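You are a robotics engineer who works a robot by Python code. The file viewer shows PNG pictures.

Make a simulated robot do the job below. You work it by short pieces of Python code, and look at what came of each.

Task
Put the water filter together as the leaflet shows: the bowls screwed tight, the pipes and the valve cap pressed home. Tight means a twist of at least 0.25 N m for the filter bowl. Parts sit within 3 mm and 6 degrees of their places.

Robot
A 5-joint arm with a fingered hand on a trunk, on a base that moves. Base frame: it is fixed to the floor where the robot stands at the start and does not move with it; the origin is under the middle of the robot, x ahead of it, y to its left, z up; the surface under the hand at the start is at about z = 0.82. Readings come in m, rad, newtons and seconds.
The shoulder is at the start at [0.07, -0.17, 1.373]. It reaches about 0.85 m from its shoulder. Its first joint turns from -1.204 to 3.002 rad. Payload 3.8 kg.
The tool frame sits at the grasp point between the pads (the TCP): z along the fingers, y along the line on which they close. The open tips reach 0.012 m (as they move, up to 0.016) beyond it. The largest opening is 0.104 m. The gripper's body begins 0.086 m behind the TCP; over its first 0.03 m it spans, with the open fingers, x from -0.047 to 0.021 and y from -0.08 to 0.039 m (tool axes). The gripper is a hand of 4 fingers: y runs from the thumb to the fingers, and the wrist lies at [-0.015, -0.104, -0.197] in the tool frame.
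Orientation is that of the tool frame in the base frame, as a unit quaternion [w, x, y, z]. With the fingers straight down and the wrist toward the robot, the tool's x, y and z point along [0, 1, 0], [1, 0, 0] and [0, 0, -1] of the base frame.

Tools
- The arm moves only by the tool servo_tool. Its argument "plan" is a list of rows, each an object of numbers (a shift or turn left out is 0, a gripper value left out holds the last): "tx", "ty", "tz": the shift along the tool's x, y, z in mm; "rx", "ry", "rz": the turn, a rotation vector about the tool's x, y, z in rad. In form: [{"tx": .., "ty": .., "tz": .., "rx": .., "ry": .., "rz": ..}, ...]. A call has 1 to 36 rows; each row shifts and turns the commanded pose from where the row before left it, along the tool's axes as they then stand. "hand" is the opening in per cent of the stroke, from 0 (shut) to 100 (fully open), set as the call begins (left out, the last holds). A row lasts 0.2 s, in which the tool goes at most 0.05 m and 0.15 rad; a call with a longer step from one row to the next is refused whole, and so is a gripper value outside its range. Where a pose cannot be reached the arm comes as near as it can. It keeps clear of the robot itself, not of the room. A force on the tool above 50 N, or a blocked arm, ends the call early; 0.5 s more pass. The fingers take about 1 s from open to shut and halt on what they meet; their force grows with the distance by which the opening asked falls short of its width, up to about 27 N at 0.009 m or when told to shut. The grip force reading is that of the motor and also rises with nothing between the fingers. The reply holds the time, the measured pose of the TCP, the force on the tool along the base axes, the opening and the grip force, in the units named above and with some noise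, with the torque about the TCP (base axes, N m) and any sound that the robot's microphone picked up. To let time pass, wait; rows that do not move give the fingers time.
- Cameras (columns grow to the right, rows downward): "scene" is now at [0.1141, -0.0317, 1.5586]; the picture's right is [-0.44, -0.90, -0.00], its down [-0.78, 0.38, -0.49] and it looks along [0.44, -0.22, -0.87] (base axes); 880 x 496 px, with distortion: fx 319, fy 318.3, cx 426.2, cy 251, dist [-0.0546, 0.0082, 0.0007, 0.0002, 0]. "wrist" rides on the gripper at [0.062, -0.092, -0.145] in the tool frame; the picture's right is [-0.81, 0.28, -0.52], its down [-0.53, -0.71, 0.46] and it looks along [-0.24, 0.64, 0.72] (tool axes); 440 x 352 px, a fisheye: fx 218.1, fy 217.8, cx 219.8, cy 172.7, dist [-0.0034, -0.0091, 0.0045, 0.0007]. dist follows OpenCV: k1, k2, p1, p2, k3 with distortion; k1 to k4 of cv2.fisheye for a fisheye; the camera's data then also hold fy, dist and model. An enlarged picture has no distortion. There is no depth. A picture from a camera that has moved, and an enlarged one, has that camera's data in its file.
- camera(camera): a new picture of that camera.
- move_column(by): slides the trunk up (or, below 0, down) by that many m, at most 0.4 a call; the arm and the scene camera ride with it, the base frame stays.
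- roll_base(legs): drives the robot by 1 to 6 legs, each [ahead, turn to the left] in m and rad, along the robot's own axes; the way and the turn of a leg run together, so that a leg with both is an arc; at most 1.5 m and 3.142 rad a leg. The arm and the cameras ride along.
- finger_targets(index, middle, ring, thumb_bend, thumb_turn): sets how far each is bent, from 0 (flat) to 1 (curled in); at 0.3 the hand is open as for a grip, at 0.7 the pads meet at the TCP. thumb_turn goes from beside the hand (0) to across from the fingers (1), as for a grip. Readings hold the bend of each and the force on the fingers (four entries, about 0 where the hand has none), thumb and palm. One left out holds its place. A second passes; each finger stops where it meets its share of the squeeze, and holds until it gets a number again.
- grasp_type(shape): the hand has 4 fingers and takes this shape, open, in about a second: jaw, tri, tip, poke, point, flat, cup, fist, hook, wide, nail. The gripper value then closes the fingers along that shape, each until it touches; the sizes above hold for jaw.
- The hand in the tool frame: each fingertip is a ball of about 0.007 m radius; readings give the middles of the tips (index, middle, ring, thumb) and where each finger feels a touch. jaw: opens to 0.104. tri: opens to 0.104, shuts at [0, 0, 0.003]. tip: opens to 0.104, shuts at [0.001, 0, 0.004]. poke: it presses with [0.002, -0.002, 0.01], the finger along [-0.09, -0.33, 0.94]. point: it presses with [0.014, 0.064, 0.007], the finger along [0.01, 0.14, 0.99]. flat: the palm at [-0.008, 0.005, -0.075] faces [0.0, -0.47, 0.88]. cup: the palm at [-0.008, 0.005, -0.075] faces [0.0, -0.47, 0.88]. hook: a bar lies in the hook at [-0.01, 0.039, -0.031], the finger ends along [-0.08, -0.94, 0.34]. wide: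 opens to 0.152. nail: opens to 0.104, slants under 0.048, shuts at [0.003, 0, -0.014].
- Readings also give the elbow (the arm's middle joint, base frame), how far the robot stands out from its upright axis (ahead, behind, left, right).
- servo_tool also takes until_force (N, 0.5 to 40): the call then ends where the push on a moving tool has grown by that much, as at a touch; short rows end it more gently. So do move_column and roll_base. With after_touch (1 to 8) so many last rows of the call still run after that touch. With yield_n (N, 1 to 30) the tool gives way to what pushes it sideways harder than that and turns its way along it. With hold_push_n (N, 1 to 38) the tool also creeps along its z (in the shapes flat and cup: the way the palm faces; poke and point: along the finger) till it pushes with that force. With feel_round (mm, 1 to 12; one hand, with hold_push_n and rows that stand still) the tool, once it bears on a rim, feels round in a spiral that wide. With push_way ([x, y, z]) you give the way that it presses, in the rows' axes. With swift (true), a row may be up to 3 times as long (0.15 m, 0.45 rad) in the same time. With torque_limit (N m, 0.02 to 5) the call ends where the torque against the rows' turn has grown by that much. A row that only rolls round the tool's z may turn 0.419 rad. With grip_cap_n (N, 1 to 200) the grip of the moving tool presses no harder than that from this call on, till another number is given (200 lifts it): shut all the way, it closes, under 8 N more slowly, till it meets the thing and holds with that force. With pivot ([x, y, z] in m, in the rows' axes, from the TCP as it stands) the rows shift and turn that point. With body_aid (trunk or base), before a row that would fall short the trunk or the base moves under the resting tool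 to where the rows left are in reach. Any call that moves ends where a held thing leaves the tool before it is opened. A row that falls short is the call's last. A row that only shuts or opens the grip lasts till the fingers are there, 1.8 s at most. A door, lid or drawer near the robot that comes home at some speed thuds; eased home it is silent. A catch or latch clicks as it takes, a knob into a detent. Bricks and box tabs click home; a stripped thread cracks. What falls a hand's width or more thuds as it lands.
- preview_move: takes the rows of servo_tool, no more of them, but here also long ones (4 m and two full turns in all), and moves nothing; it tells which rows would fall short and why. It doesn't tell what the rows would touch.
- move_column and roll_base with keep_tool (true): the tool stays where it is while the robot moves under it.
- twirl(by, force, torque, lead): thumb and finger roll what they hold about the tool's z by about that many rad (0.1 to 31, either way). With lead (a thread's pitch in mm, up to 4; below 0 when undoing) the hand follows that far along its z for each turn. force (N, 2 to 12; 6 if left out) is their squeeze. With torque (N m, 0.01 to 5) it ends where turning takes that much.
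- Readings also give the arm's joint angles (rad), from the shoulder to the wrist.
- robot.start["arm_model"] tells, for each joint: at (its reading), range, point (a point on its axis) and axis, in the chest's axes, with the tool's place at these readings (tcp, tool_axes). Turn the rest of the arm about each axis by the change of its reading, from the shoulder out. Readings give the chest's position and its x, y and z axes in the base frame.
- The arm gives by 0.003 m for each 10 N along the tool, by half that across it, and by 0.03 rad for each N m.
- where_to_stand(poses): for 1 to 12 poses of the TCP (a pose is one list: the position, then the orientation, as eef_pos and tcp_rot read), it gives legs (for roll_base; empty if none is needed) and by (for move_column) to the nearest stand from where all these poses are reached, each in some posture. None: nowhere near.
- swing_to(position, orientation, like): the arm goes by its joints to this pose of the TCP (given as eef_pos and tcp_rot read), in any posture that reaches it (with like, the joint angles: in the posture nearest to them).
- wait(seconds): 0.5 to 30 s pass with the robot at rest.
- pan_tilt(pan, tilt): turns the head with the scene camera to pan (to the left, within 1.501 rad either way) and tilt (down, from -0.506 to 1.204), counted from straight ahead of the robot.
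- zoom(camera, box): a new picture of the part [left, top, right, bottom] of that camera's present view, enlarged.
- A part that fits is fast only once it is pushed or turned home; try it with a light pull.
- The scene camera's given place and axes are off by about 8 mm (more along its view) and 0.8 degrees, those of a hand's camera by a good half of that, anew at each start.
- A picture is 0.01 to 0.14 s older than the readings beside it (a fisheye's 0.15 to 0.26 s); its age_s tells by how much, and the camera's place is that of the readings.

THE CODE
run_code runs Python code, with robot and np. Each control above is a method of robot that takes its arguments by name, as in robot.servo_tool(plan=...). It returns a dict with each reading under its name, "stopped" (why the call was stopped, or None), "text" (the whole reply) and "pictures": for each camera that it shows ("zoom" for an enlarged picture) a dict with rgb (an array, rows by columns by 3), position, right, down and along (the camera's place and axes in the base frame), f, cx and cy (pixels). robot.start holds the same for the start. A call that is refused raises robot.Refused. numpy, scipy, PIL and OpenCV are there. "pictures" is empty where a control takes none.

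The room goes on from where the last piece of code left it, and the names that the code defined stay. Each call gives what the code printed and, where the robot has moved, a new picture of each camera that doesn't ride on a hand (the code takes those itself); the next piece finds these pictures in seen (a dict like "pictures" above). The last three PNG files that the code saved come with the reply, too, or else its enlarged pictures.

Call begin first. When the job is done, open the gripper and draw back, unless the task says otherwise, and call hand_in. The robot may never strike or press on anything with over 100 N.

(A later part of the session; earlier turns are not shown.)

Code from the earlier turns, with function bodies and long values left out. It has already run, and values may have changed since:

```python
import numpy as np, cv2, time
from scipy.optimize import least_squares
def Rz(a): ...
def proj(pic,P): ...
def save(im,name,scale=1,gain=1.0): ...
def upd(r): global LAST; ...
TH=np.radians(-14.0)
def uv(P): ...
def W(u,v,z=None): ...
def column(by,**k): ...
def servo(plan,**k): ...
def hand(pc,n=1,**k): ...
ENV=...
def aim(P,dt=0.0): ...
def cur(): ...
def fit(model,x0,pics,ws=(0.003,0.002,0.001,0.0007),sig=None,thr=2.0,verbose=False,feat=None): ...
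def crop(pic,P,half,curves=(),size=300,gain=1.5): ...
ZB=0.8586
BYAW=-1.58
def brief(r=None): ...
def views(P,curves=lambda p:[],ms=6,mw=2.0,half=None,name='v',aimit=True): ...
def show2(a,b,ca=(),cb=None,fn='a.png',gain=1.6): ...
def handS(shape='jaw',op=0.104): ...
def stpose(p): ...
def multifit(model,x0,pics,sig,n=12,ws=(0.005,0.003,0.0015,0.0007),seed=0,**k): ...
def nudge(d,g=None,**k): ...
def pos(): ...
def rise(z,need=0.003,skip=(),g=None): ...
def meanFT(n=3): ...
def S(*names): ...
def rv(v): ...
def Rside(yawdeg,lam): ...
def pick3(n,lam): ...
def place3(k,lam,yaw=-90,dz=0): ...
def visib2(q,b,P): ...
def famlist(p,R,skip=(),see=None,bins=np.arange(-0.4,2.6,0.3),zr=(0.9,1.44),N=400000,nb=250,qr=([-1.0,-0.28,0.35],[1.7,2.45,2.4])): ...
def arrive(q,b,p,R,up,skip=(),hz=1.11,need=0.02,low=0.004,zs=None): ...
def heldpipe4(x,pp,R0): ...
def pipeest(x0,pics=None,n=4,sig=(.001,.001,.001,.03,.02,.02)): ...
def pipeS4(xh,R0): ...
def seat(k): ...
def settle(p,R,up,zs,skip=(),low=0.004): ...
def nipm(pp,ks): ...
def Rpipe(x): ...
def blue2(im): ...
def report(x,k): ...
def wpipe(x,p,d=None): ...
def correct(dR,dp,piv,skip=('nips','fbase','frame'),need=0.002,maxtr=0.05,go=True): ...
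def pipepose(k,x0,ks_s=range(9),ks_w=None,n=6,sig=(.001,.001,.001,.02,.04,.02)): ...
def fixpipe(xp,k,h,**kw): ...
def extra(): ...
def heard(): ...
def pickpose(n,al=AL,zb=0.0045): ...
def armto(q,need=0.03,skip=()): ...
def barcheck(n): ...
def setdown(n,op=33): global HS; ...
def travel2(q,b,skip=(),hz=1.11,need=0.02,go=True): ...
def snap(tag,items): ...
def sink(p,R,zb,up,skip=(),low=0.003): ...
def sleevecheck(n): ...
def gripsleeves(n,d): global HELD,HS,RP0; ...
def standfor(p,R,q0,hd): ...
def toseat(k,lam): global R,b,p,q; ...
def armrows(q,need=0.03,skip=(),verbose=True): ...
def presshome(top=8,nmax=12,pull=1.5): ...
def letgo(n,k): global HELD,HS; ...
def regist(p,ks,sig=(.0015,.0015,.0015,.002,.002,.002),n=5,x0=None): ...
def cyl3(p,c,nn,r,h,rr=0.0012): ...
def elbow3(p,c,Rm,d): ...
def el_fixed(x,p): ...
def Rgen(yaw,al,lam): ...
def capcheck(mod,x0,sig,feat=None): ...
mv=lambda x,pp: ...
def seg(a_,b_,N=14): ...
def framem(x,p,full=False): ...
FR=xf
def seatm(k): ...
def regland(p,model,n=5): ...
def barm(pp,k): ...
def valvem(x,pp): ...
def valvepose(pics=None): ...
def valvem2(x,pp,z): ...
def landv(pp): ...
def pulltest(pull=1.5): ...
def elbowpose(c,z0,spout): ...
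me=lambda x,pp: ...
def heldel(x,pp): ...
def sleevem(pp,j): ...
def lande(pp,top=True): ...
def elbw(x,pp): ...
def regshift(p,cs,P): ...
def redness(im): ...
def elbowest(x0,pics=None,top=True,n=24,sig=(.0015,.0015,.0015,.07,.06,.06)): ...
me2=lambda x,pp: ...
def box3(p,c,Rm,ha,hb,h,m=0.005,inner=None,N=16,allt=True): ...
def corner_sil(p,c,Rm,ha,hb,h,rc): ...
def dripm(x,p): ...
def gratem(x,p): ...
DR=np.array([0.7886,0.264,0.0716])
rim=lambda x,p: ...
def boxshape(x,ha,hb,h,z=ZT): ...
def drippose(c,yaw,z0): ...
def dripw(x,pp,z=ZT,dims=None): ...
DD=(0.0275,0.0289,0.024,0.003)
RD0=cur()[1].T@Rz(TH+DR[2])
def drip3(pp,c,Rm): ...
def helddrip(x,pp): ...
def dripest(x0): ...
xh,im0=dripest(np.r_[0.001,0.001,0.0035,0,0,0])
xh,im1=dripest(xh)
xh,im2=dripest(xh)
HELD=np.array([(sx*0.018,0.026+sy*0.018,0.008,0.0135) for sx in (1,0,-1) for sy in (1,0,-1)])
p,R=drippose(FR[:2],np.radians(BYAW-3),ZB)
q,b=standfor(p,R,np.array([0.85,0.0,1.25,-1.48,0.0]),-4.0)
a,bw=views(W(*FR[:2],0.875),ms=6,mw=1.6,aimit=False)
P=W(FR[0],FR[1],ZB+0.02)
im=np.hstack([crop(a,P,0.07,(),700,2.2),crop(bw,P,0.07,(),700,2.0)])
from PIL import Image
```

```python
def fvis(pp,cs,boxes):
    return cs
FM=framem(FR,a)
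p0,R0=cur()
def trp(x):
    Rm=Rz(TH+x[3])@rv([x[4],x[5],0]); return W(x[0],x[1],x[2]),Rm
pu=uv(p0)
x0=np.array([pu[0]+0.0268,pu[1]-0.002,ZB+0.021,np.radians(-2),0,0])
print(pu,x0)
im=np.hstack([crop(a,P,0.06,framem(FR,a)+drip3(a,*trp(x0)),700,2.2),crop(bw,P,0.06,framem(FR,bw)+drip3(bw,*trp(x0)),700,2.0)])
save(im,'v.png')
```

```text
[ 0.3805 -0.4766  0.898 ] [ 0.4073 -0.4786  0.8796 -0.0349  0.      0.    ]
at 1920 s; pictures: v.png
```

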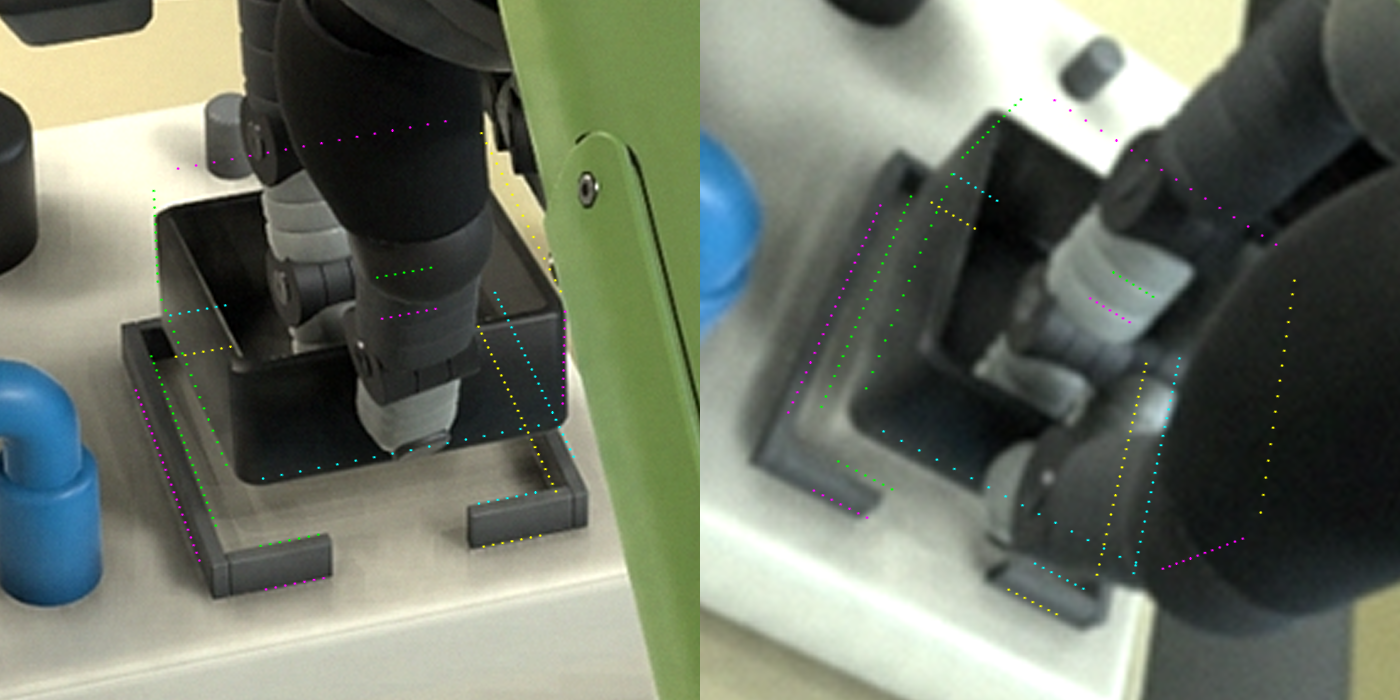

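```python
def pick(cs,idx): return [cs[i] for i in idx]
print([ (i,uv(c.mean(0)).round(3)) for i,c in enumerate(framem(FR,a))])
print([ (i,uv(c.mean(0)).round(3)) for i,c in enumerate(drip3(a,*trp(x0)))])
print([ (i,uv(c.mean(0)).round(3)) for i,c in enumerate(drip3(bw,*trp(x0)))])
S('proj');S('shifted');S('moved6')
```

```text
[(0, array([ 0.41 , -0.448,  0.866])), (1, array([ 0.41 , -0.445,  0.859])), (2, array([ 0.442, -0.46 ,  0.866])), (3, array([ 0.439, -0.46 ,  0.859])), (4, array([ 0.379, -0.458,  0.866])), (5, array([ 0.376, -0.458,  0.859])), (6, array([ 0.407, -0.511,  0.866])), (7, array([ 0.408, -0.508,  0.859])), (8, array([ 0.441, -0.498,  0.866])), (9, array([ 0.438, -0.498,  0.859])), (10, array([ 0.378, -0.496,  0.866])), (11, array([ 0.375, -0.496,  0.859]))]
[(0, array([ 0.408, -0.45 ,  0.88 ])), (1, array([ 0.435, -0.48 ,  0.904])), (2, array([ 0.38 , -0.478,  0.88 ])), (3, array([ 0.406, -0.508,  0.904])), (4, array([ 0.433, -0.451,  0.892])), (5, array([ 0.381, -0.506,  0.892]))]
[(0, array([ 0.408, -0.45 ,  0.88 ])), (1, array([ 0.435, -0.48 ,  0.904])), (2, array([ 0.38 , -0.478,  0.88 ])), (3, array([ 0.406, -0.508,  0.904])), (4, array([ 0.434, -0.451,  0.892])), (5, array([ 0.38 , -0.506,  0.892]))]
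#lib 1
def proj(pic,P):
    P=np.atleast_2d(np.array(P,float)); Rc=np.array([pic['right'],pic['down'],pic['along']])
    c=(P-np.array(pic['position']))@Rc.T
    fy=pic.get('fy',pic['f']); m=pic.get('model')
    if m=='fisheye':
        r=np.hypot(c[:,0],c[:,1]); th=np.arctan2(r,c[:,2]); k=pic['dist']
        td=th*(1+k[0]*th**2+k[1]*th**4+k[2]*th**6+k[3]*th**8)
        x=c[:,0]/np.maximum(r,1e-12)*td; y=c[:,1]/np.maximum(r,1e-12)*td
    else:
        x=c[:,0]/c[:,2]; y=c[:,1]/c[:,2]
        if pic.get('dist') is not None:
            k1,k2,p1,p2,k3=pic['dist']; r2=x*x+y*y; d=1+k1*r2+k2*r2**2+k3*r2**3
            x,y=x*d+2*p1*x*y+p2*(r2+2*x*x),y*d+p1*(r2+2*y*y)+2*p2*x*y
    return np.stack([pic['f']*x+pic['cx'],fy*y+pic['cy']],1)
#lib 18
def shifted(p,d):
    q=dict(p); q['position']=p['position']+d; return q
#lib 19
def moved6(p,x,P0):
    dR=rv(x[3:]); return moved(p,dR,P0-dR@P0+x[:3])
at 1920 s; pictures: none, as the robot has not moved
```

```python
def uncrop(pic,P,half,size,xy):
    c=proj(pic,P)[0]; d=float((np.array(P)-pic['position'])@pic['along']); h=half*pic['f']/d; s=size/(2*h)
    return (np.array(xy,float)-size/2)/s+c
ar=regshift(a,pick(framem(FR,a),[0,1,4,5,10,11]),W(FR[0],FR[1],ZB))
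br=regshift(bw,pick(framem(FR,bw),[0,1,4,5,10,11]),W(FR[0],FR[1],ZB))
ha,hb,h,t=0.0287,0.0287,0.024,0.003
k=0.0008
Lp={'tfl':[-ha+k,hb-k,h],'bfl':[-ha+k,hb-k,0],'bfr':[-ha+k,-hb+k,0],'tfr':[-ha+k,-hb+k,h],'tbl':[ha-k,hb-k,h]}
oa={'tfl':(232,367),'bfl':(240,481),'bfr':(566,423),'tfr':(564,313),'tbl':(156,213)}
ob={'tbl':(295,112),'tfl':(222,348),'bfl':(150,414)}
def rs(x):
    c,Rm=trp(x); r=[]
    for pic,pr,o in ((a,ar,oa),(bw,br,ob)):
        sc=pic['f']/np.linalg.norm(P-pic['position'])
        for k_,xy in o.items(): r+=list((proj(pr,c+Rm@Lp[k_])[0]-uncrop(pic,P,0.06,700,xy))/sc*1e3)
    return np.array(r)
s_=least_squares(rs,x0); x1=s_.x; print(x1[:3].round(4),np.degrees(x1[3:]).round(1),s_.fun.round(1))
DD=(0.0287,0.0287,0.024,0.003)
im=np.hstack([crop(ar,P,0.06,framem(FR,ar)+drip3(ar,*trp(x1)),700,2.2),crop(br,P,0.06,framem(FR,br)+drip3(br,*trp(x1)),700,2.0)])
save(im,'v.png')
```

```text
shift scene [ 0.3 -0.1] inl 0.99 med 0.04mm
  shift wrist [ 2.  -2.2] inl 0.71 med 0.17mm
[ 0.4085 -0.4803  0.8719] [-2.3  0.2  9.7] [ 0.7 -0.3  0.8  1.4 -0.1  1.1 -0.4 -1.2  0.5 -0.5  0.2 -1.   0.2 -1.2 -1.   0.8]
at 1920 s; pictures: v.png
```

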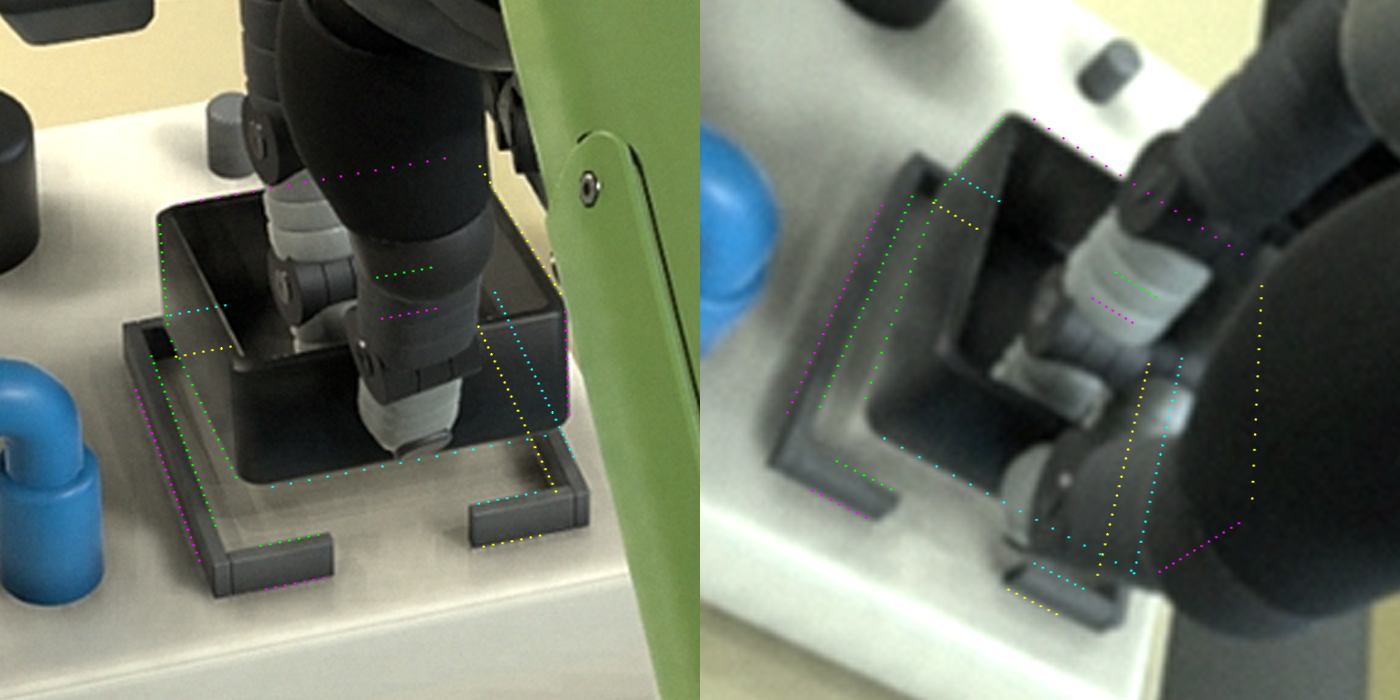

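```python
def dripv(x,pp):
    c,Rm=trp(x); ha,hb,h=x[6],x[7],x[8]; L=lambda a_,b_,z:c+Rm@[a_,b_,z]; t=0.003
    o=[seg(L(-ha+.004,hb,0),L(ha-.004,hb,0),24),seg(L(-ha,hb-.004,0),L(-ha,hb-.02,0),12),seg(L(ha,hb-.004,h),L(ha,hb-.018,h),12),
       seg(L(-ha+.005,hb-t,h),L(ha-.005,hb-t,h),20)]
    cs=corner_sil(pp,c,Rm,ha,hb,h,0.003)
    if pp['cam']=='scene':
        o+=[seg(L(-ha,-hb+.004,0),L(-ha,-hb+.018,0),12),seg(L(-ha+.004,-hb,h),L(-ha+.024,-hb,h),12),seg(L(-ha+t,-hb+.004,h),L(-ha+t,-hb+.012,h),8),seg(L(-ha+t,hb-.004,h),L(-ha+t,hb-.018,h),8)]+cs
    else: o+=cs[:1]
    return o
x2=multifit(dripv,np.r_[x1,0.0287,0.0287,0.024],[ar,br],[.001,.001,.001,.02,.02,.02,.0005,.0005,.0005],n=10,ws=(0.002,0.001,0.0006))
print(x2[:3].round(4),np.degrees(x2[3:6]).round(1),x2[6:].round(4),fit.info)
im=np.hstack([crop(ar,P,0.05,dripv(x2,ar),700,3),crop(br,P,0.05,dripv(x2,br),700,2.5)])
save(im,'v.png'); print(meanFT(3))
```

```text
[ 0.4073 -0.4795  0.8747] [-0.9  0.9  7.2] [0.0277 0.0287 0.0224] inl 0.89 med 0.09mm
(array([-0.01  , -0.1067, -0.1933]), array([ 0.0033, -0.0033,  0.0067]))
at 1921 s; pictures: scene, v.png
```

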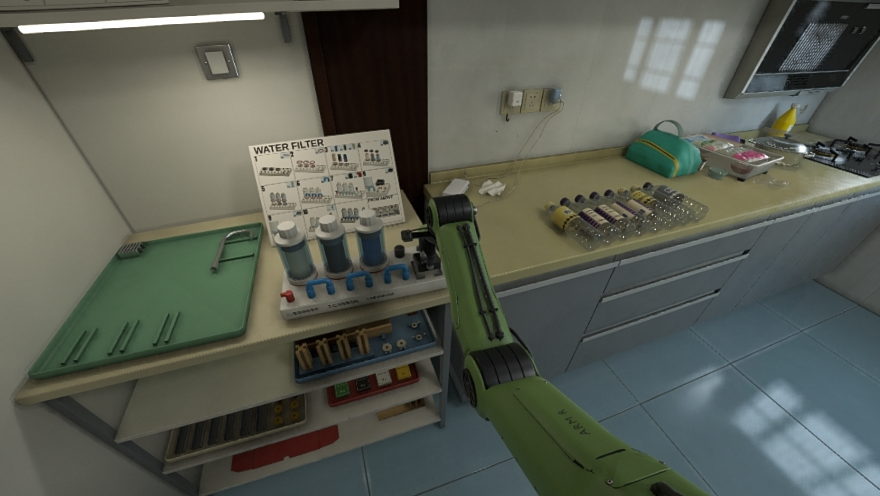

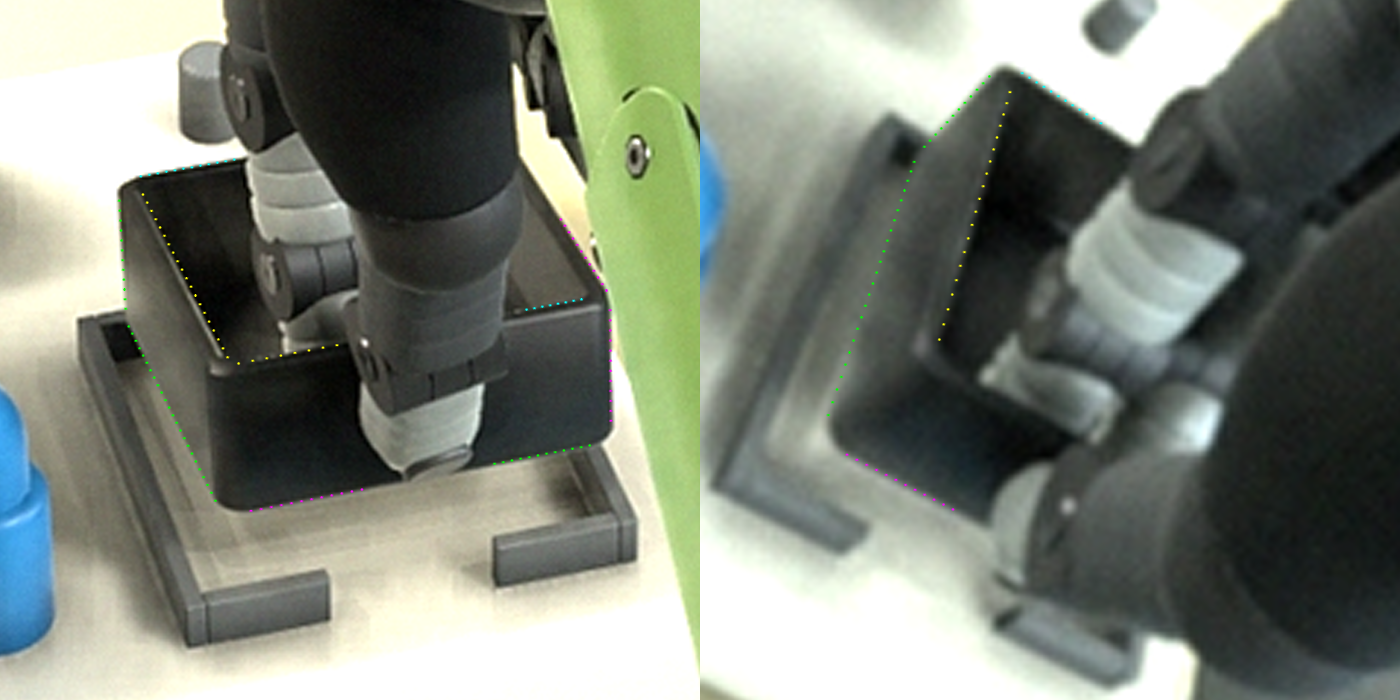

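```python
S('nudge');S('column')
nudge([0.0006,0.0016,0]); column(-0.004,until_force=2); brief()
def dripmeas(xg,show=True):
    global a,bw,ar,br
    a,bw=views(P,ms=6,mw=2.0,aimit=False)
    ar=regshift(a,pick(framem(FR,a),[0,1,4,5,10,11]),W(FR[0],FR[1],ZB))
    br=regshift(bw,pick(framem(FR,bw),[0,1,4,5,10,11]),W(FR[0],FR[1],ZB))
    x=multifit(dripv,xg,[ar,br],[.001,.001,.001,.02,.02,.02,.0003,.0003,.0003],n=10,ws=(0.002,0.001,0.0006))
    print(((x[:3]-[FR[0],FR[1],ZB])*1e3).round(1),np.degrees(x[3:6]).round(1),x[6:].round(4),fit.info)
    save(np.hstack([crop(ar,P,0.05,dripv(x,ar),700,3),crop(br,P,0.05,dripv(x,br),700,2.5)]),'v.png'); return x
x3=dripmeas(x2+np.r_[0.0006,0.0016,-0.004,np.zeros(6)])
```

```text
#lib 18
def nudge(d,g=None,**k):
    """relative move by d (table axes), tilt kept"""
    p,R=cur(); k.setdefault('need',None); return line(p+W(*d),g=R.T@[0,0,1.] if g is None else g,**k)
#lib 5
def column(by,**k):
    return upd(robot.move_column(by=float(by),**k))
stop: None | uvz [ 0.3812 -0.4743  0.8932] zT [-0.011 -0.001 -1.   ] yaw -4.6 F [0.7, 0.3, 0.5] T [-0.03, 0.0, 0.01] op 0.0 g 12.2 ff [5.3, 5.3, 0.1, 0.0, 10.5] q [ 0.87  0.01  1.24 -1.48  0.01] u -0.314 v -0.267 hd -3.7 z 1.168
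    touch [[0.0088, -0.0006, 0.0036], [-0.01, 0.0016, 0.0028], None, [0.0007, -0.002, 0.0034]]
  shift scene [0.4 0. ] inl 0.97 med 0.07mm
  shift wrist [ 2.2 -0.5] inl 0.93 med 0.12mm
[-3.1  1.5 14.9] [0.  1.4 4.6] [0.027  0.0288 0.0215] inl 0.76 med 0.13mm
at 1923 s; pictures: scene, v.png
```

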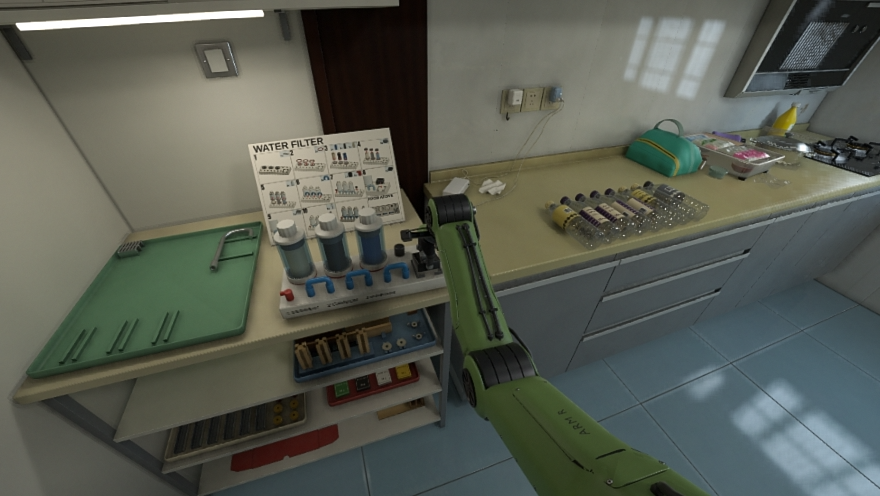

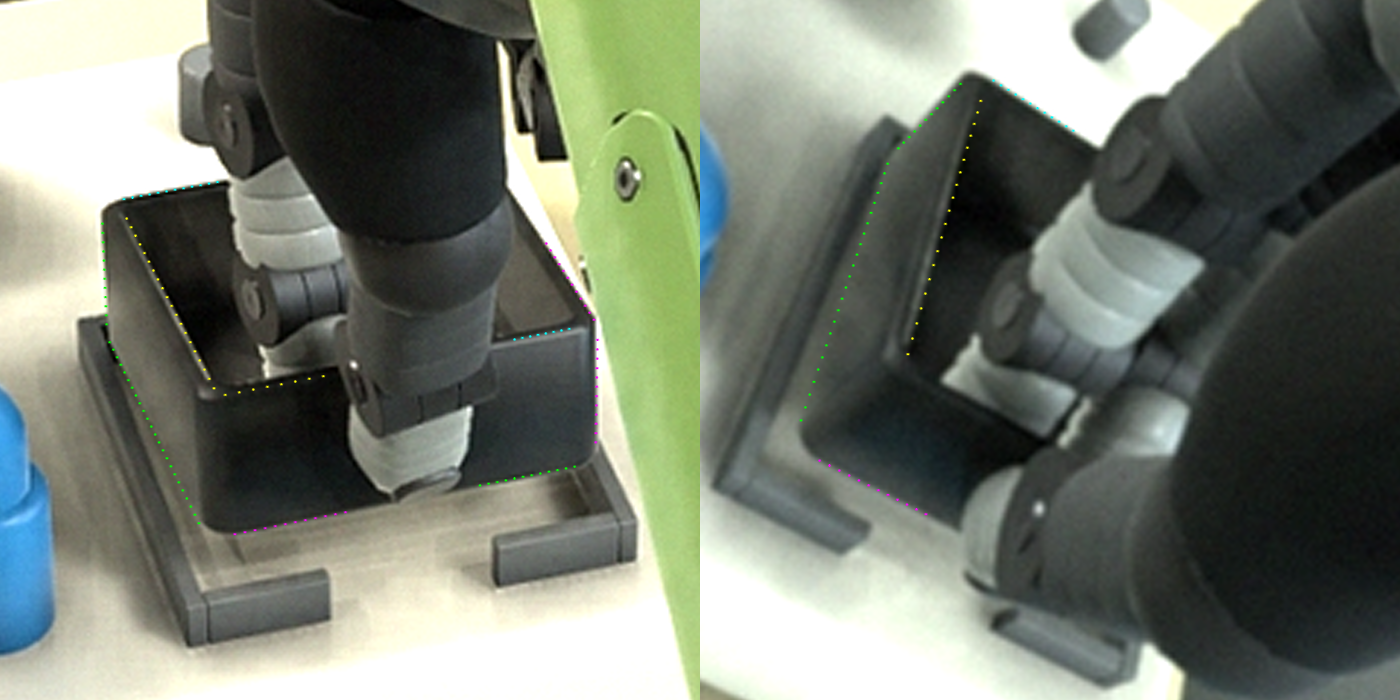

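```python
def dripo(x,pp):
    c,Rm=trp(x); ha,hb,h=x[6],x[7],x[8]; L=lambda a_,b_,z:c+Rm@[a_,b_,z]; r=0.0005
    o=[seg(L(-ha+.004,hb-r,r),L(ha-.004,hb-r,r),24),seg(L(-ha+r,hb-.004,r),L(-ha+r,hb-.02,r),12),seg(L(ha-r,hb-.004,h-r),L(ha-r,hb-.018,h-r),12)]
    cs=corner_sil(pp,c,Rm,ha,hb,h,0.003)
    if pp['cam']=='scene':
        o+=[seg(L(-ha+r,-hb+.004,r),L(-ha+r,-hb+.018,r),12),seg(L(-ha+.004,-hb+r,h-r),L(-ha+.024,-hb+r,h-r),12)]+cs
    else: o+=cs[:1]
    return o
for z in (0.008,0.010,0.012,0.014,0.016):
    m=lambda y,pp:dripo(np.r_[y[0],y[1],ZB+z,y[2:5],y[5],y[6],y[7]],pp)
    y=multifit(m,np.r_[FR[0]-(z-0.011)*0.8,FR[1]+(z-0.011)*0.3,-0.02,0,0.12,0.0287,0.0287,0.023],[ar,br],[.001,.001,.02,.02,.02,.0005,.0005,.001],n=5,ws=(0.002,0.001,0.0006))
    print(z,((y[:2]-FR[:2])*1e3).round(1),np.degrees(y[2:5]).round(1),y[5:].round(4),fit.info)
print(uv(a['position']),uv(bw['position']))
```

```text
0.008 [ 1.6 -0.3] [-0.1  1.2  8.4] [0.0274 0.0291 0.0242] inl 0.74 med 0.12mm
0.01 [-1.6  0.3] [-1.4  0.3 13.1] [0.03   0.0286 0.0244] inl 0.73 med 0.11mm
0.012 [-2.5  1.1] [-0.6  1.1  9.3] [0.0286 0.0286 0.0247] inl 0.71 med 0.08mm
0.014 [-3.9  1.8] [0.1 1.5 5.4] [0.0268 0.0288 0.0243] inl 0.77 med 0.08mm
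0.016 [-4.6  2.3] [0.8 2.3 1.5] [0.026  0.0291 0.0233] inl 0.67 med 0.16mm
[-0.176  -0.2961  1.3884] [ 0.3    -0.4014  1.0348]
at 1923 s; pictures: none, as the robot has not moved
```

```python
nudge([0.0017,-0.0005,0]); brief()
for i in range(4):
    r=column(-0.003,until_force=1.5); brief()
    if r['stopped']: break
x3=dripmeas(np.r_[FR[0],FR[1],ZB+0.002,-0.02,0,0.06,0.0287,0.0287,0.023])
print(meanFT(3))
```

```text
stop: None | uvz [ 0.3827 -0.4747  0.894 ] zT [-0.011 -0.001 -1.   ] yaw -4.6 F [0.4, -0.4, -0.5] T [-0.03, -0.01, -0.03] op 0.0 g 12.5 ff [5.4, 5.0, 0.0, 0.0, 10.5] q [ 0.87  0.01  1.23 -1.47  0.01] u -0.315 v -0.267 hd -3.7 z 1.169
    touch [[0.0082, 0.0, 0.004], [-0.0094, 0.0019, 0.0033], None, [0.0004, -0.0025, 0.0026]]
stop: None | uvz [ 0.3837 -0.4753  0.8907] zT [-0.011 -0.001 -1.   ] yaw -4.6 F [-0.4, 0.3, -0.6] T [-0.02, 0.03, 0.02] op 0.0 g 12.0 ff [5.4, 5.1, 0.0, 0.0, 10.5] q [ 0.88  0.01  1.23 -1.48  0.01] u -0.315 v -0.266 hd -3.7 z 1.163
    touch [[0.0092, -0.0005, 0.0038], [-0.0092, 0.0017, 0.0024], None, [-0.0007, -0.0025, 0.0039]]
stop: None | uvz [ 0.3834 -0.4745  0.887 ] zT [-0.011 -0.001 -1.   ] yaw -4.6 F [-0.3, 0.8, -0.7] T [0.0, -0.02, 0.01] op 0.0 g 12.1 ff [6.3, 5.0, 0.0, 0.0, 11.3] q [ 0.87  0.01  1.23 -1.47  0.01] u -0.315 v -0.266 hd -3.7 z 1.163
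    touch [[0.008, -0.0001, 0.0023], [-0.0104, 0.001, 0.0027], None, [0.0, -0.0021, 0.0027]]
stop: None | uvz [ 0.3835 -0.4745  0.8849] zT [-0.011 -0.001 -1.   ] yaw -4.6 F [-0.5, 0.8, -0.1] T [-0.03, 0.01, -0.01] op 0.0 g 12.2 ff [6.1, 5.2, 0.1, 0.1, 11.4] q [ 0.88  0.01  1.23 -1.47  0.01] u -0.314 v -0.266 hd -3.7 z 1.159
    touch [[0.0077, -0.0004, 0.0037], [-0.0095, 0.0015, 0.0027], None, [-0.0001, -0.0024, 0.0029]]
stop: None | uvz [ 0.3811 -0.4751  0.8804] zT [-0.011 -0.001 -1.   ] yaw -4.6 F [-1.8, 0.7, 0.1] T [0.01, -0.01, -0.02] op 0.0 g 12.3 ff [5.7, 5.0, 0.1, 0.0, 11.8] q [ 0.88  0.01  1.23 -1.47  0.01] u -0.315 v -0.267 hd -3.7 z 1.155
    touch [[0.0078, 0.0003, 0.0037], [-0.0093, 0.0014, 0.0024], None, [0.0002, -0.0028, 0.0029]]
  shift scene [-0.5  0. ] inl 0.97 med 0.11mm
  shift wrist [ 0.2 -1. ] inl 0.55 med 0.14mm
[-0.1  0.7  4.7] [-1.6  0.5  0.1] [0.027  0.0288 0.0214] inl 0.91 med 0.11mm
(array([-0.7633,  0.2533,  0.2   ]), array([-0.0067,  0.0033,  0.02  ]))
at 1928 s; pictures: scene, v.png
```

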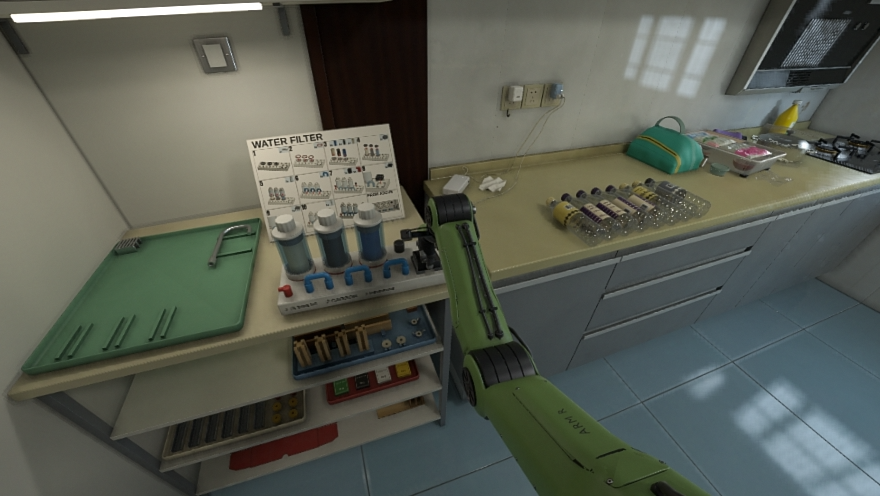

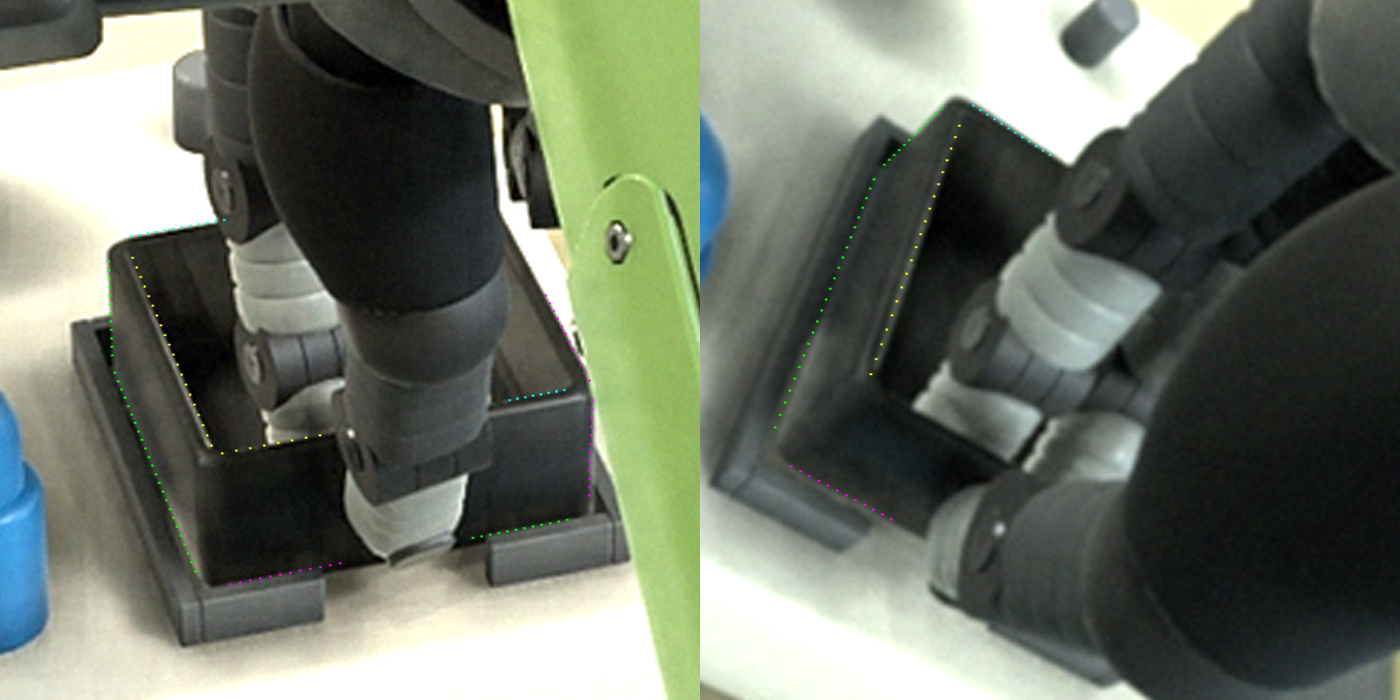

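```python
for i in range(4):
    r=column(-0.0015,until_force=2.0); F,T=meanFT(2); print(uv(pos()).round(4),r['stopped'],uv(F).round(2),T.round(3),heard())
    if r['stopped'] or F[2]>1.5: break
brief()
x3=dripmeas(np.r_[FR[0],FR[1],ZB+0.000,-0.03,0,0.0,0.0277,0.0287,0.023])
```

```text
[ 0.4869 -0.368   0.8801] None [-0.38  0.38  0.47] [-0.035 -0.005  0.015] []
[ 0.4855 -0.3687  0.8777] None [-0.47  0.36  0.57] [-0.025 -0.005  0.01 ] []
[ 0.485  -0.3684  0.8775] the force on the tool changed by as much as was asked; the commanded pose is now the measured one [-0.03 -0.    0.39] [-0.015 -0.015  0.025] []
stop: None | uvz [ 0.3815 -0.4748  0.8775] zT [-0.011 -0.001 -1.   ] yaw -4.6 F [0.08, 0.13, 0.12] T [-0.02, -0.01, 0.03] op 0.0 g 11.8 ff [5.7, 5.3, 0.0, 0.0, 11.0] q [ 0.87  0.01  1.24 -1.48  0.01] u -0.315 v -0.266 hd -3.7 z 1.150
    touch [[0.0081, 0.0002, 0.0028], [-0.0103, 0.0016, 0.0047], None, [0.0002, -0.003, 0.0023]]
  shift scene [0.3 0.1] inl 0.86 med 0.14mm
  shift wrist [-0.2  0.1] inl 0.72 med 0.21mm
[-1.8  0.5  5.9] [-3.  -1.   3.1] [0.0308 0.0293 0.0185] inl 0.72 med 0.09mm
at 1933 s; pictures: scene, v.png
```

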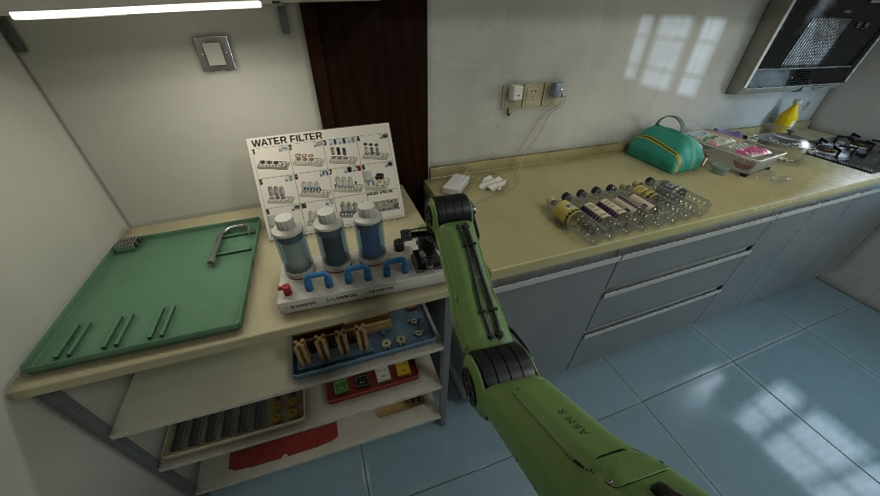

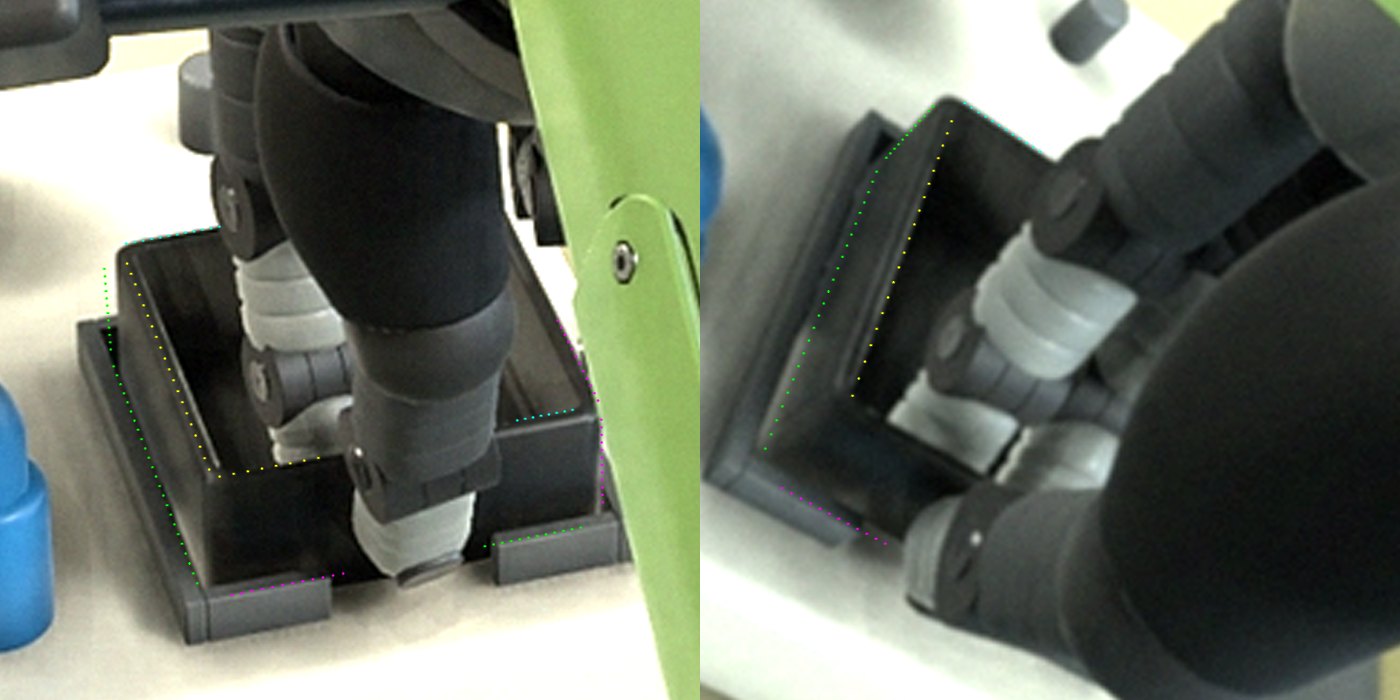

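```python
for i in range(4):
    r=column(-0.001,until_force=3.0); F,T=meanFT(2); print(uv(pos()).round(4),r['stopped'],uv(F).round(2),T.round(3),heard())
    if F[2]>1.5: break
brief()
a,bw=views(P,ms=6,mw=2.0,aimit=False)
save(np.hstack([crop(a,P,0.05,(),700,3),crop(bw,P,0.05,(),700,2.5)]),'v.png')
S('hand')
```

```text
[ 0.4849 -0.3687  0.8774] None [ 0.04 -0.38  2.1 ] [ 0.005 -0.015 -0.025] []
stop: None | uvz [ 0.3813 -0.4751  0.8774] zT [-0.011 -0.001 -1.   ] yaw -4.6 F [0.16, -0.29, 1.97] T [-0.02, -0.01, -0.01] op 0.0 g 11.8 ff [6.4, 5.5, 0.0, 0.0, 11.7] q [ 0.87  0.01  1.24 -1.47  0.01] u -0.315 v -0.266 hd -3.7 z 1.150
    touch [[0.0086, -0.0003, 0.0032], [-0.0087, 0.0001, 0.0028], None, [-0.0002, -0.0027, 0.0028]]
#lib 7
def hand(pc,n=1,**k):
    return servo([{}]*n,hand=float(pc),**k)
at 1935 s; pictures: scene, v.png
```

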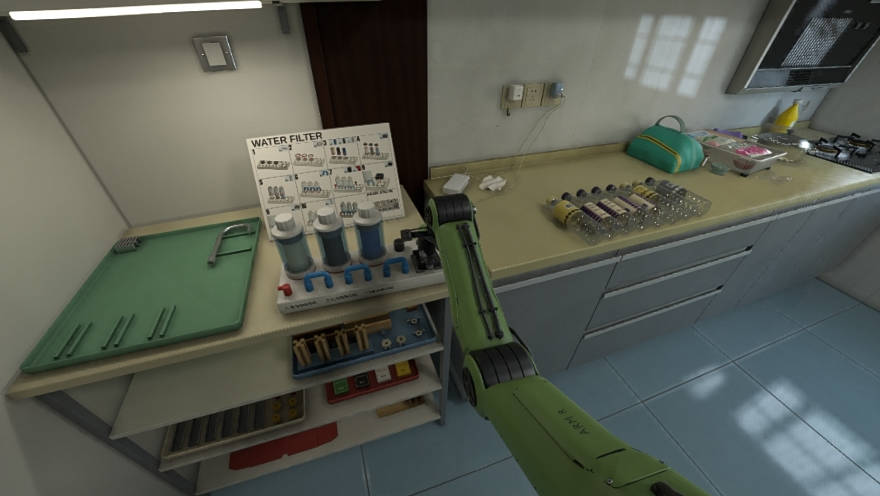

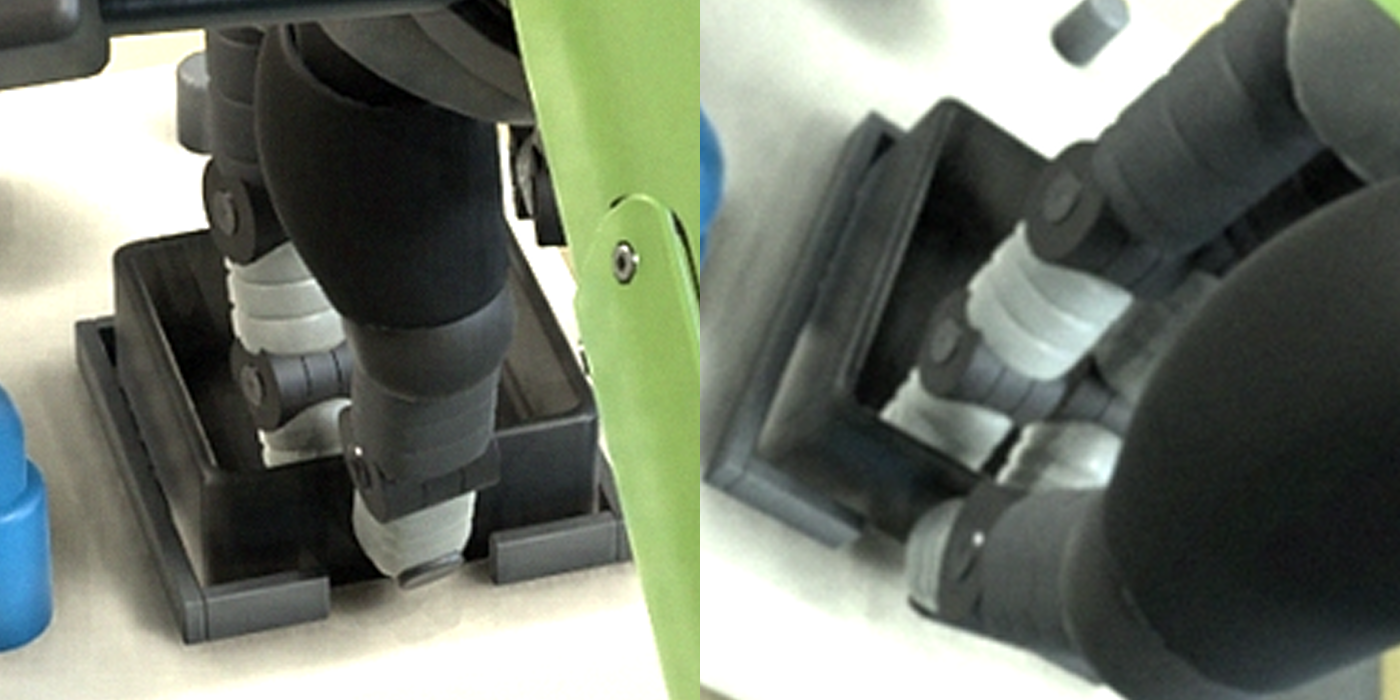

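```python
hand(16,3); brief()
r=column(0.012,until_force=3); brief()
if not r['stopped']:
    r=column(0.06,until_force=4); brief()
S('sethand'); print(HELD if not hasattr(HELD,'shape') else HELD.shape); print(list(ENV.keys())); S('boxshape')
a,bw=views(P,ms=6,mw=2.0,aimit=False)
save(np.hstack([crop(a,P,0.05,(),700,2.5),crop(bw,P,0.05,(),700,2.)]),'v.png')
```

```text
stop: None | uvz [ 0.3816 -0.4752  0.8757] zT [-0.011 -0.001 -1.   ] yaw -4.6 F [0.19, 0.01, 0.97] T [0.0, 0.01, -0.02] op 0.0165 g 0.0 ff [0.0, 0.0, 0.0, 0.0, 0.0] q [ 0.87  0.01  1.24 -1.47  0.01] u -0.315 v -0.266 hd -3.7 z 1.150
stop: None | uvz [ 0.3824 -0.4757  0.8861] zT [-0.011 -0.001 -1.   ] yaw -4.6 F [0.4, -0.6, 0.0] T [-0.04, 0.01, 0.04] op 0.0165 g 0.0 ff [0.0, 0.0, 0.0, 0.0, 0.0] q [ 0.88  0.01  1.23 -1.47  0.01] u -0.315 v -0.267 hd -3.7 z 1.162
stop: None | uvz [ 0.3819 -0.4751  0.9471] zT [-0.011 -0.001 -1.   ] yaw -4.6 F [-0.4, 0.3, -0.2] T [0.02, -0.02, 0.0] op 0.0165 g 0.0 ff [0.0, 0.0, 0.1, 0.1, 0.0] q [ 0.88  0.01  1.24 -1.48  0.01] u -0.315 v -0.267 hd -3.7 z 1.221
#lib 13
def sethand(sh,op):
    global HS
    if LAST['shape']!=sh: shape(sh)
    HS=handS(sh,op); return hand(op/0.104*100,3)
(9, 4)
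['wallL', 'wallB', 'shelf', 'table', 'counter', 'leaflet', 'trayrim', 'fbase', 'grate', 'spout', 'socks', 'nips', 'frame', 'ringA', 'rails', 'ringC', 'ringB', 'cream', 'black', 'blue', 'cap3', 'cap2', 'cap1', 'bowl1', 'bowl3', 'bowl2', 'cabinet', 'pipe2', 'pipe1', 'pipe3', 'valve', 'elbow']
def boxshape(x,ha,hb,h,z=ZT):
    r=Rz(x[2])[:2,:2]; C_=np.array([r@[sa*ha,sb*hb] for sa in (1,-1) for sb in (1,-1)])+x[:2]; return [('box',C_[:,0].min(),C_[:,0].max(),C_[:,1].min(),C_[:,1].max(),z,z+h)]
at 1942 s; pictures: scene, v.png
```

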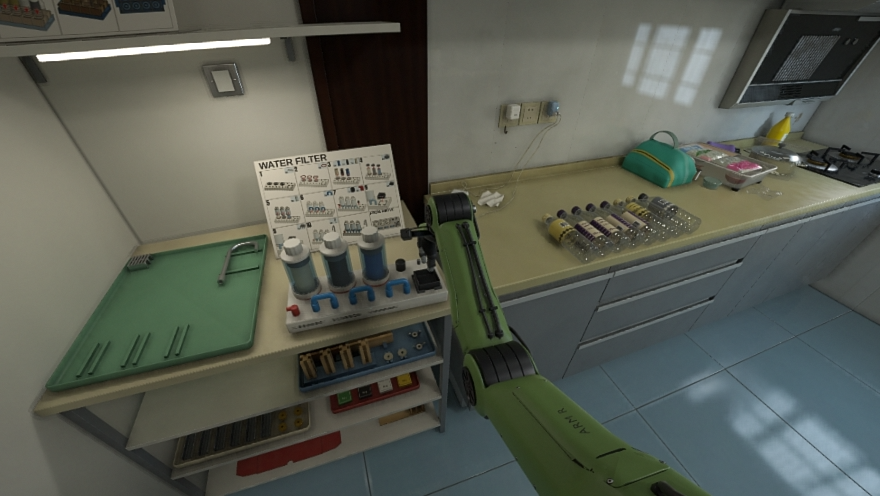

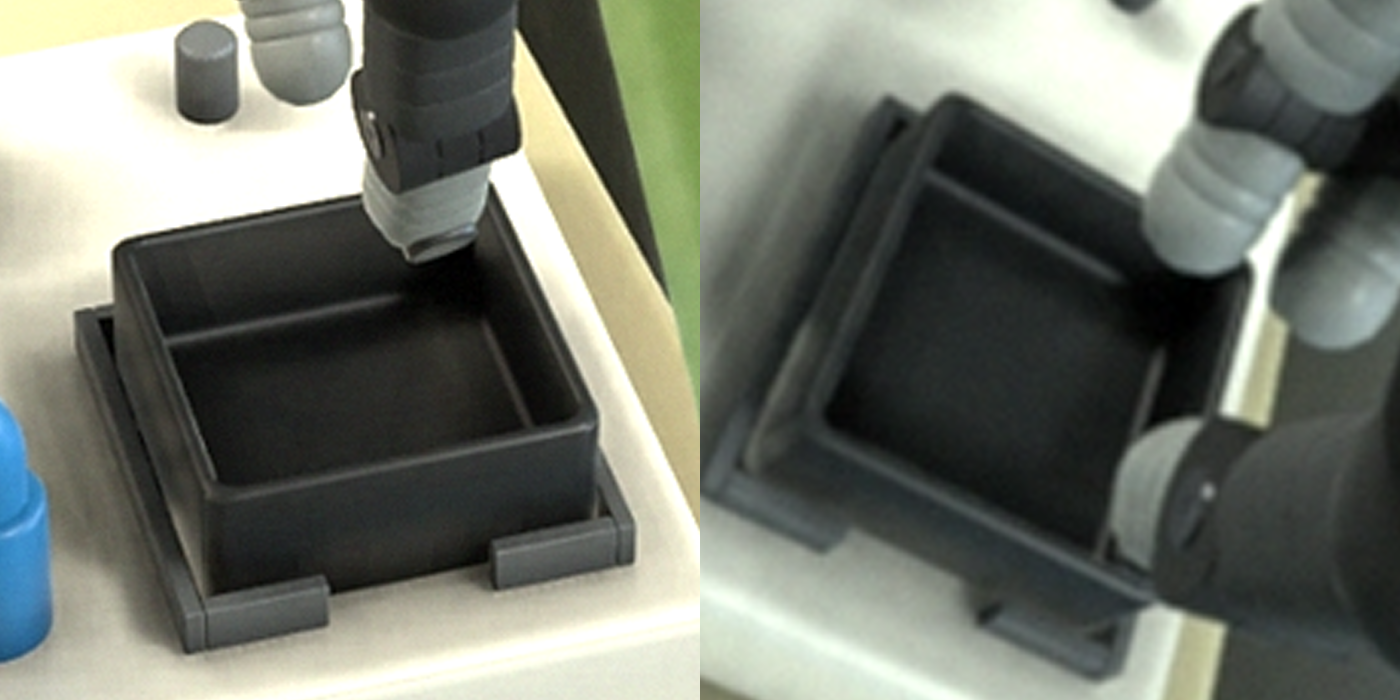

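```python
HELD=np.zeros((0,4)); HS=handS('tri',0.0165)
ar=regshift(a,pick(framem(FR,a),[0,1,4,5,10,11]),W(FR[0],FR[1],ZB)); br=regshift(bw,pick(framem(FR,bw),[0,1,4,5,10,11]),W(FR[0],FR[1],ZB))
def dripf(y,pp):
    c=W(y[0],y[1],ZB); Rm=Rz(TH+y[2]); ha,hb,h,t=y[3:7]; L=lambda a_,b_,z:c+Rm@[a_,b_,z]; r=0.0004
    o=[seg(L(-ha+r,0.008,r),L(-ha+r,-0.008,r),12),seg(L(ha-r,hb-.004,h-r),L(ha-r,-0.004,h-r),20),seg(L(-ha+.004,-hb+r,h-r),L(ha-.004,-hb+r,h-r),20),
       seg(L(-ha+.005,hb-t-r,h-r),L(ha-.005,hb-t-r,h-r),20),seg(L(-ha+t-r,hb-.005,h-r),L(-ha+t-r,-hb+.005,h-r),20)]
    o[3]=seg(L(-ha+.005,hb-t+r,h-r),L(ha-.005,hb-t+r,h-r),20)
    return o+[c_[5:] for c_ in corner_sil(pp,c,Rm,ha,hb,h,0.003)]
y=multifit(dripf,np.r_[FR[0],FR[1],-0.03,0.0287,0.0287,0.024,0.003],[ar],[.001,.001,.02,.0005,.0005,.001,.0005],n=10,ws=(0.002,0.001,0.0006))
print(((y[:2]-FR[:2])*1e3).round(1),np.degrees(y[2]).round(1),y[3:].round(4),fit.info)
DT=y.copy()
save(np.hstack([crop(ar,P,0.045,dripf(y,ar),750,3),crop(br,P,0.045,dripf(y,br),750,2.5)]),'v.png')
```

```text
shift scene [ 0. -0.] inl 0.88 med 0.15mm
  shift wrist [ 1.  -0.7] inl 0.55 med 0.25mm
[ 1.5 -1. ] -2.0 [0.0296 0.029  0.0221 0.0033] inl 0.92 med 0.03mm
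at 1942 s; pictures: v.png
```

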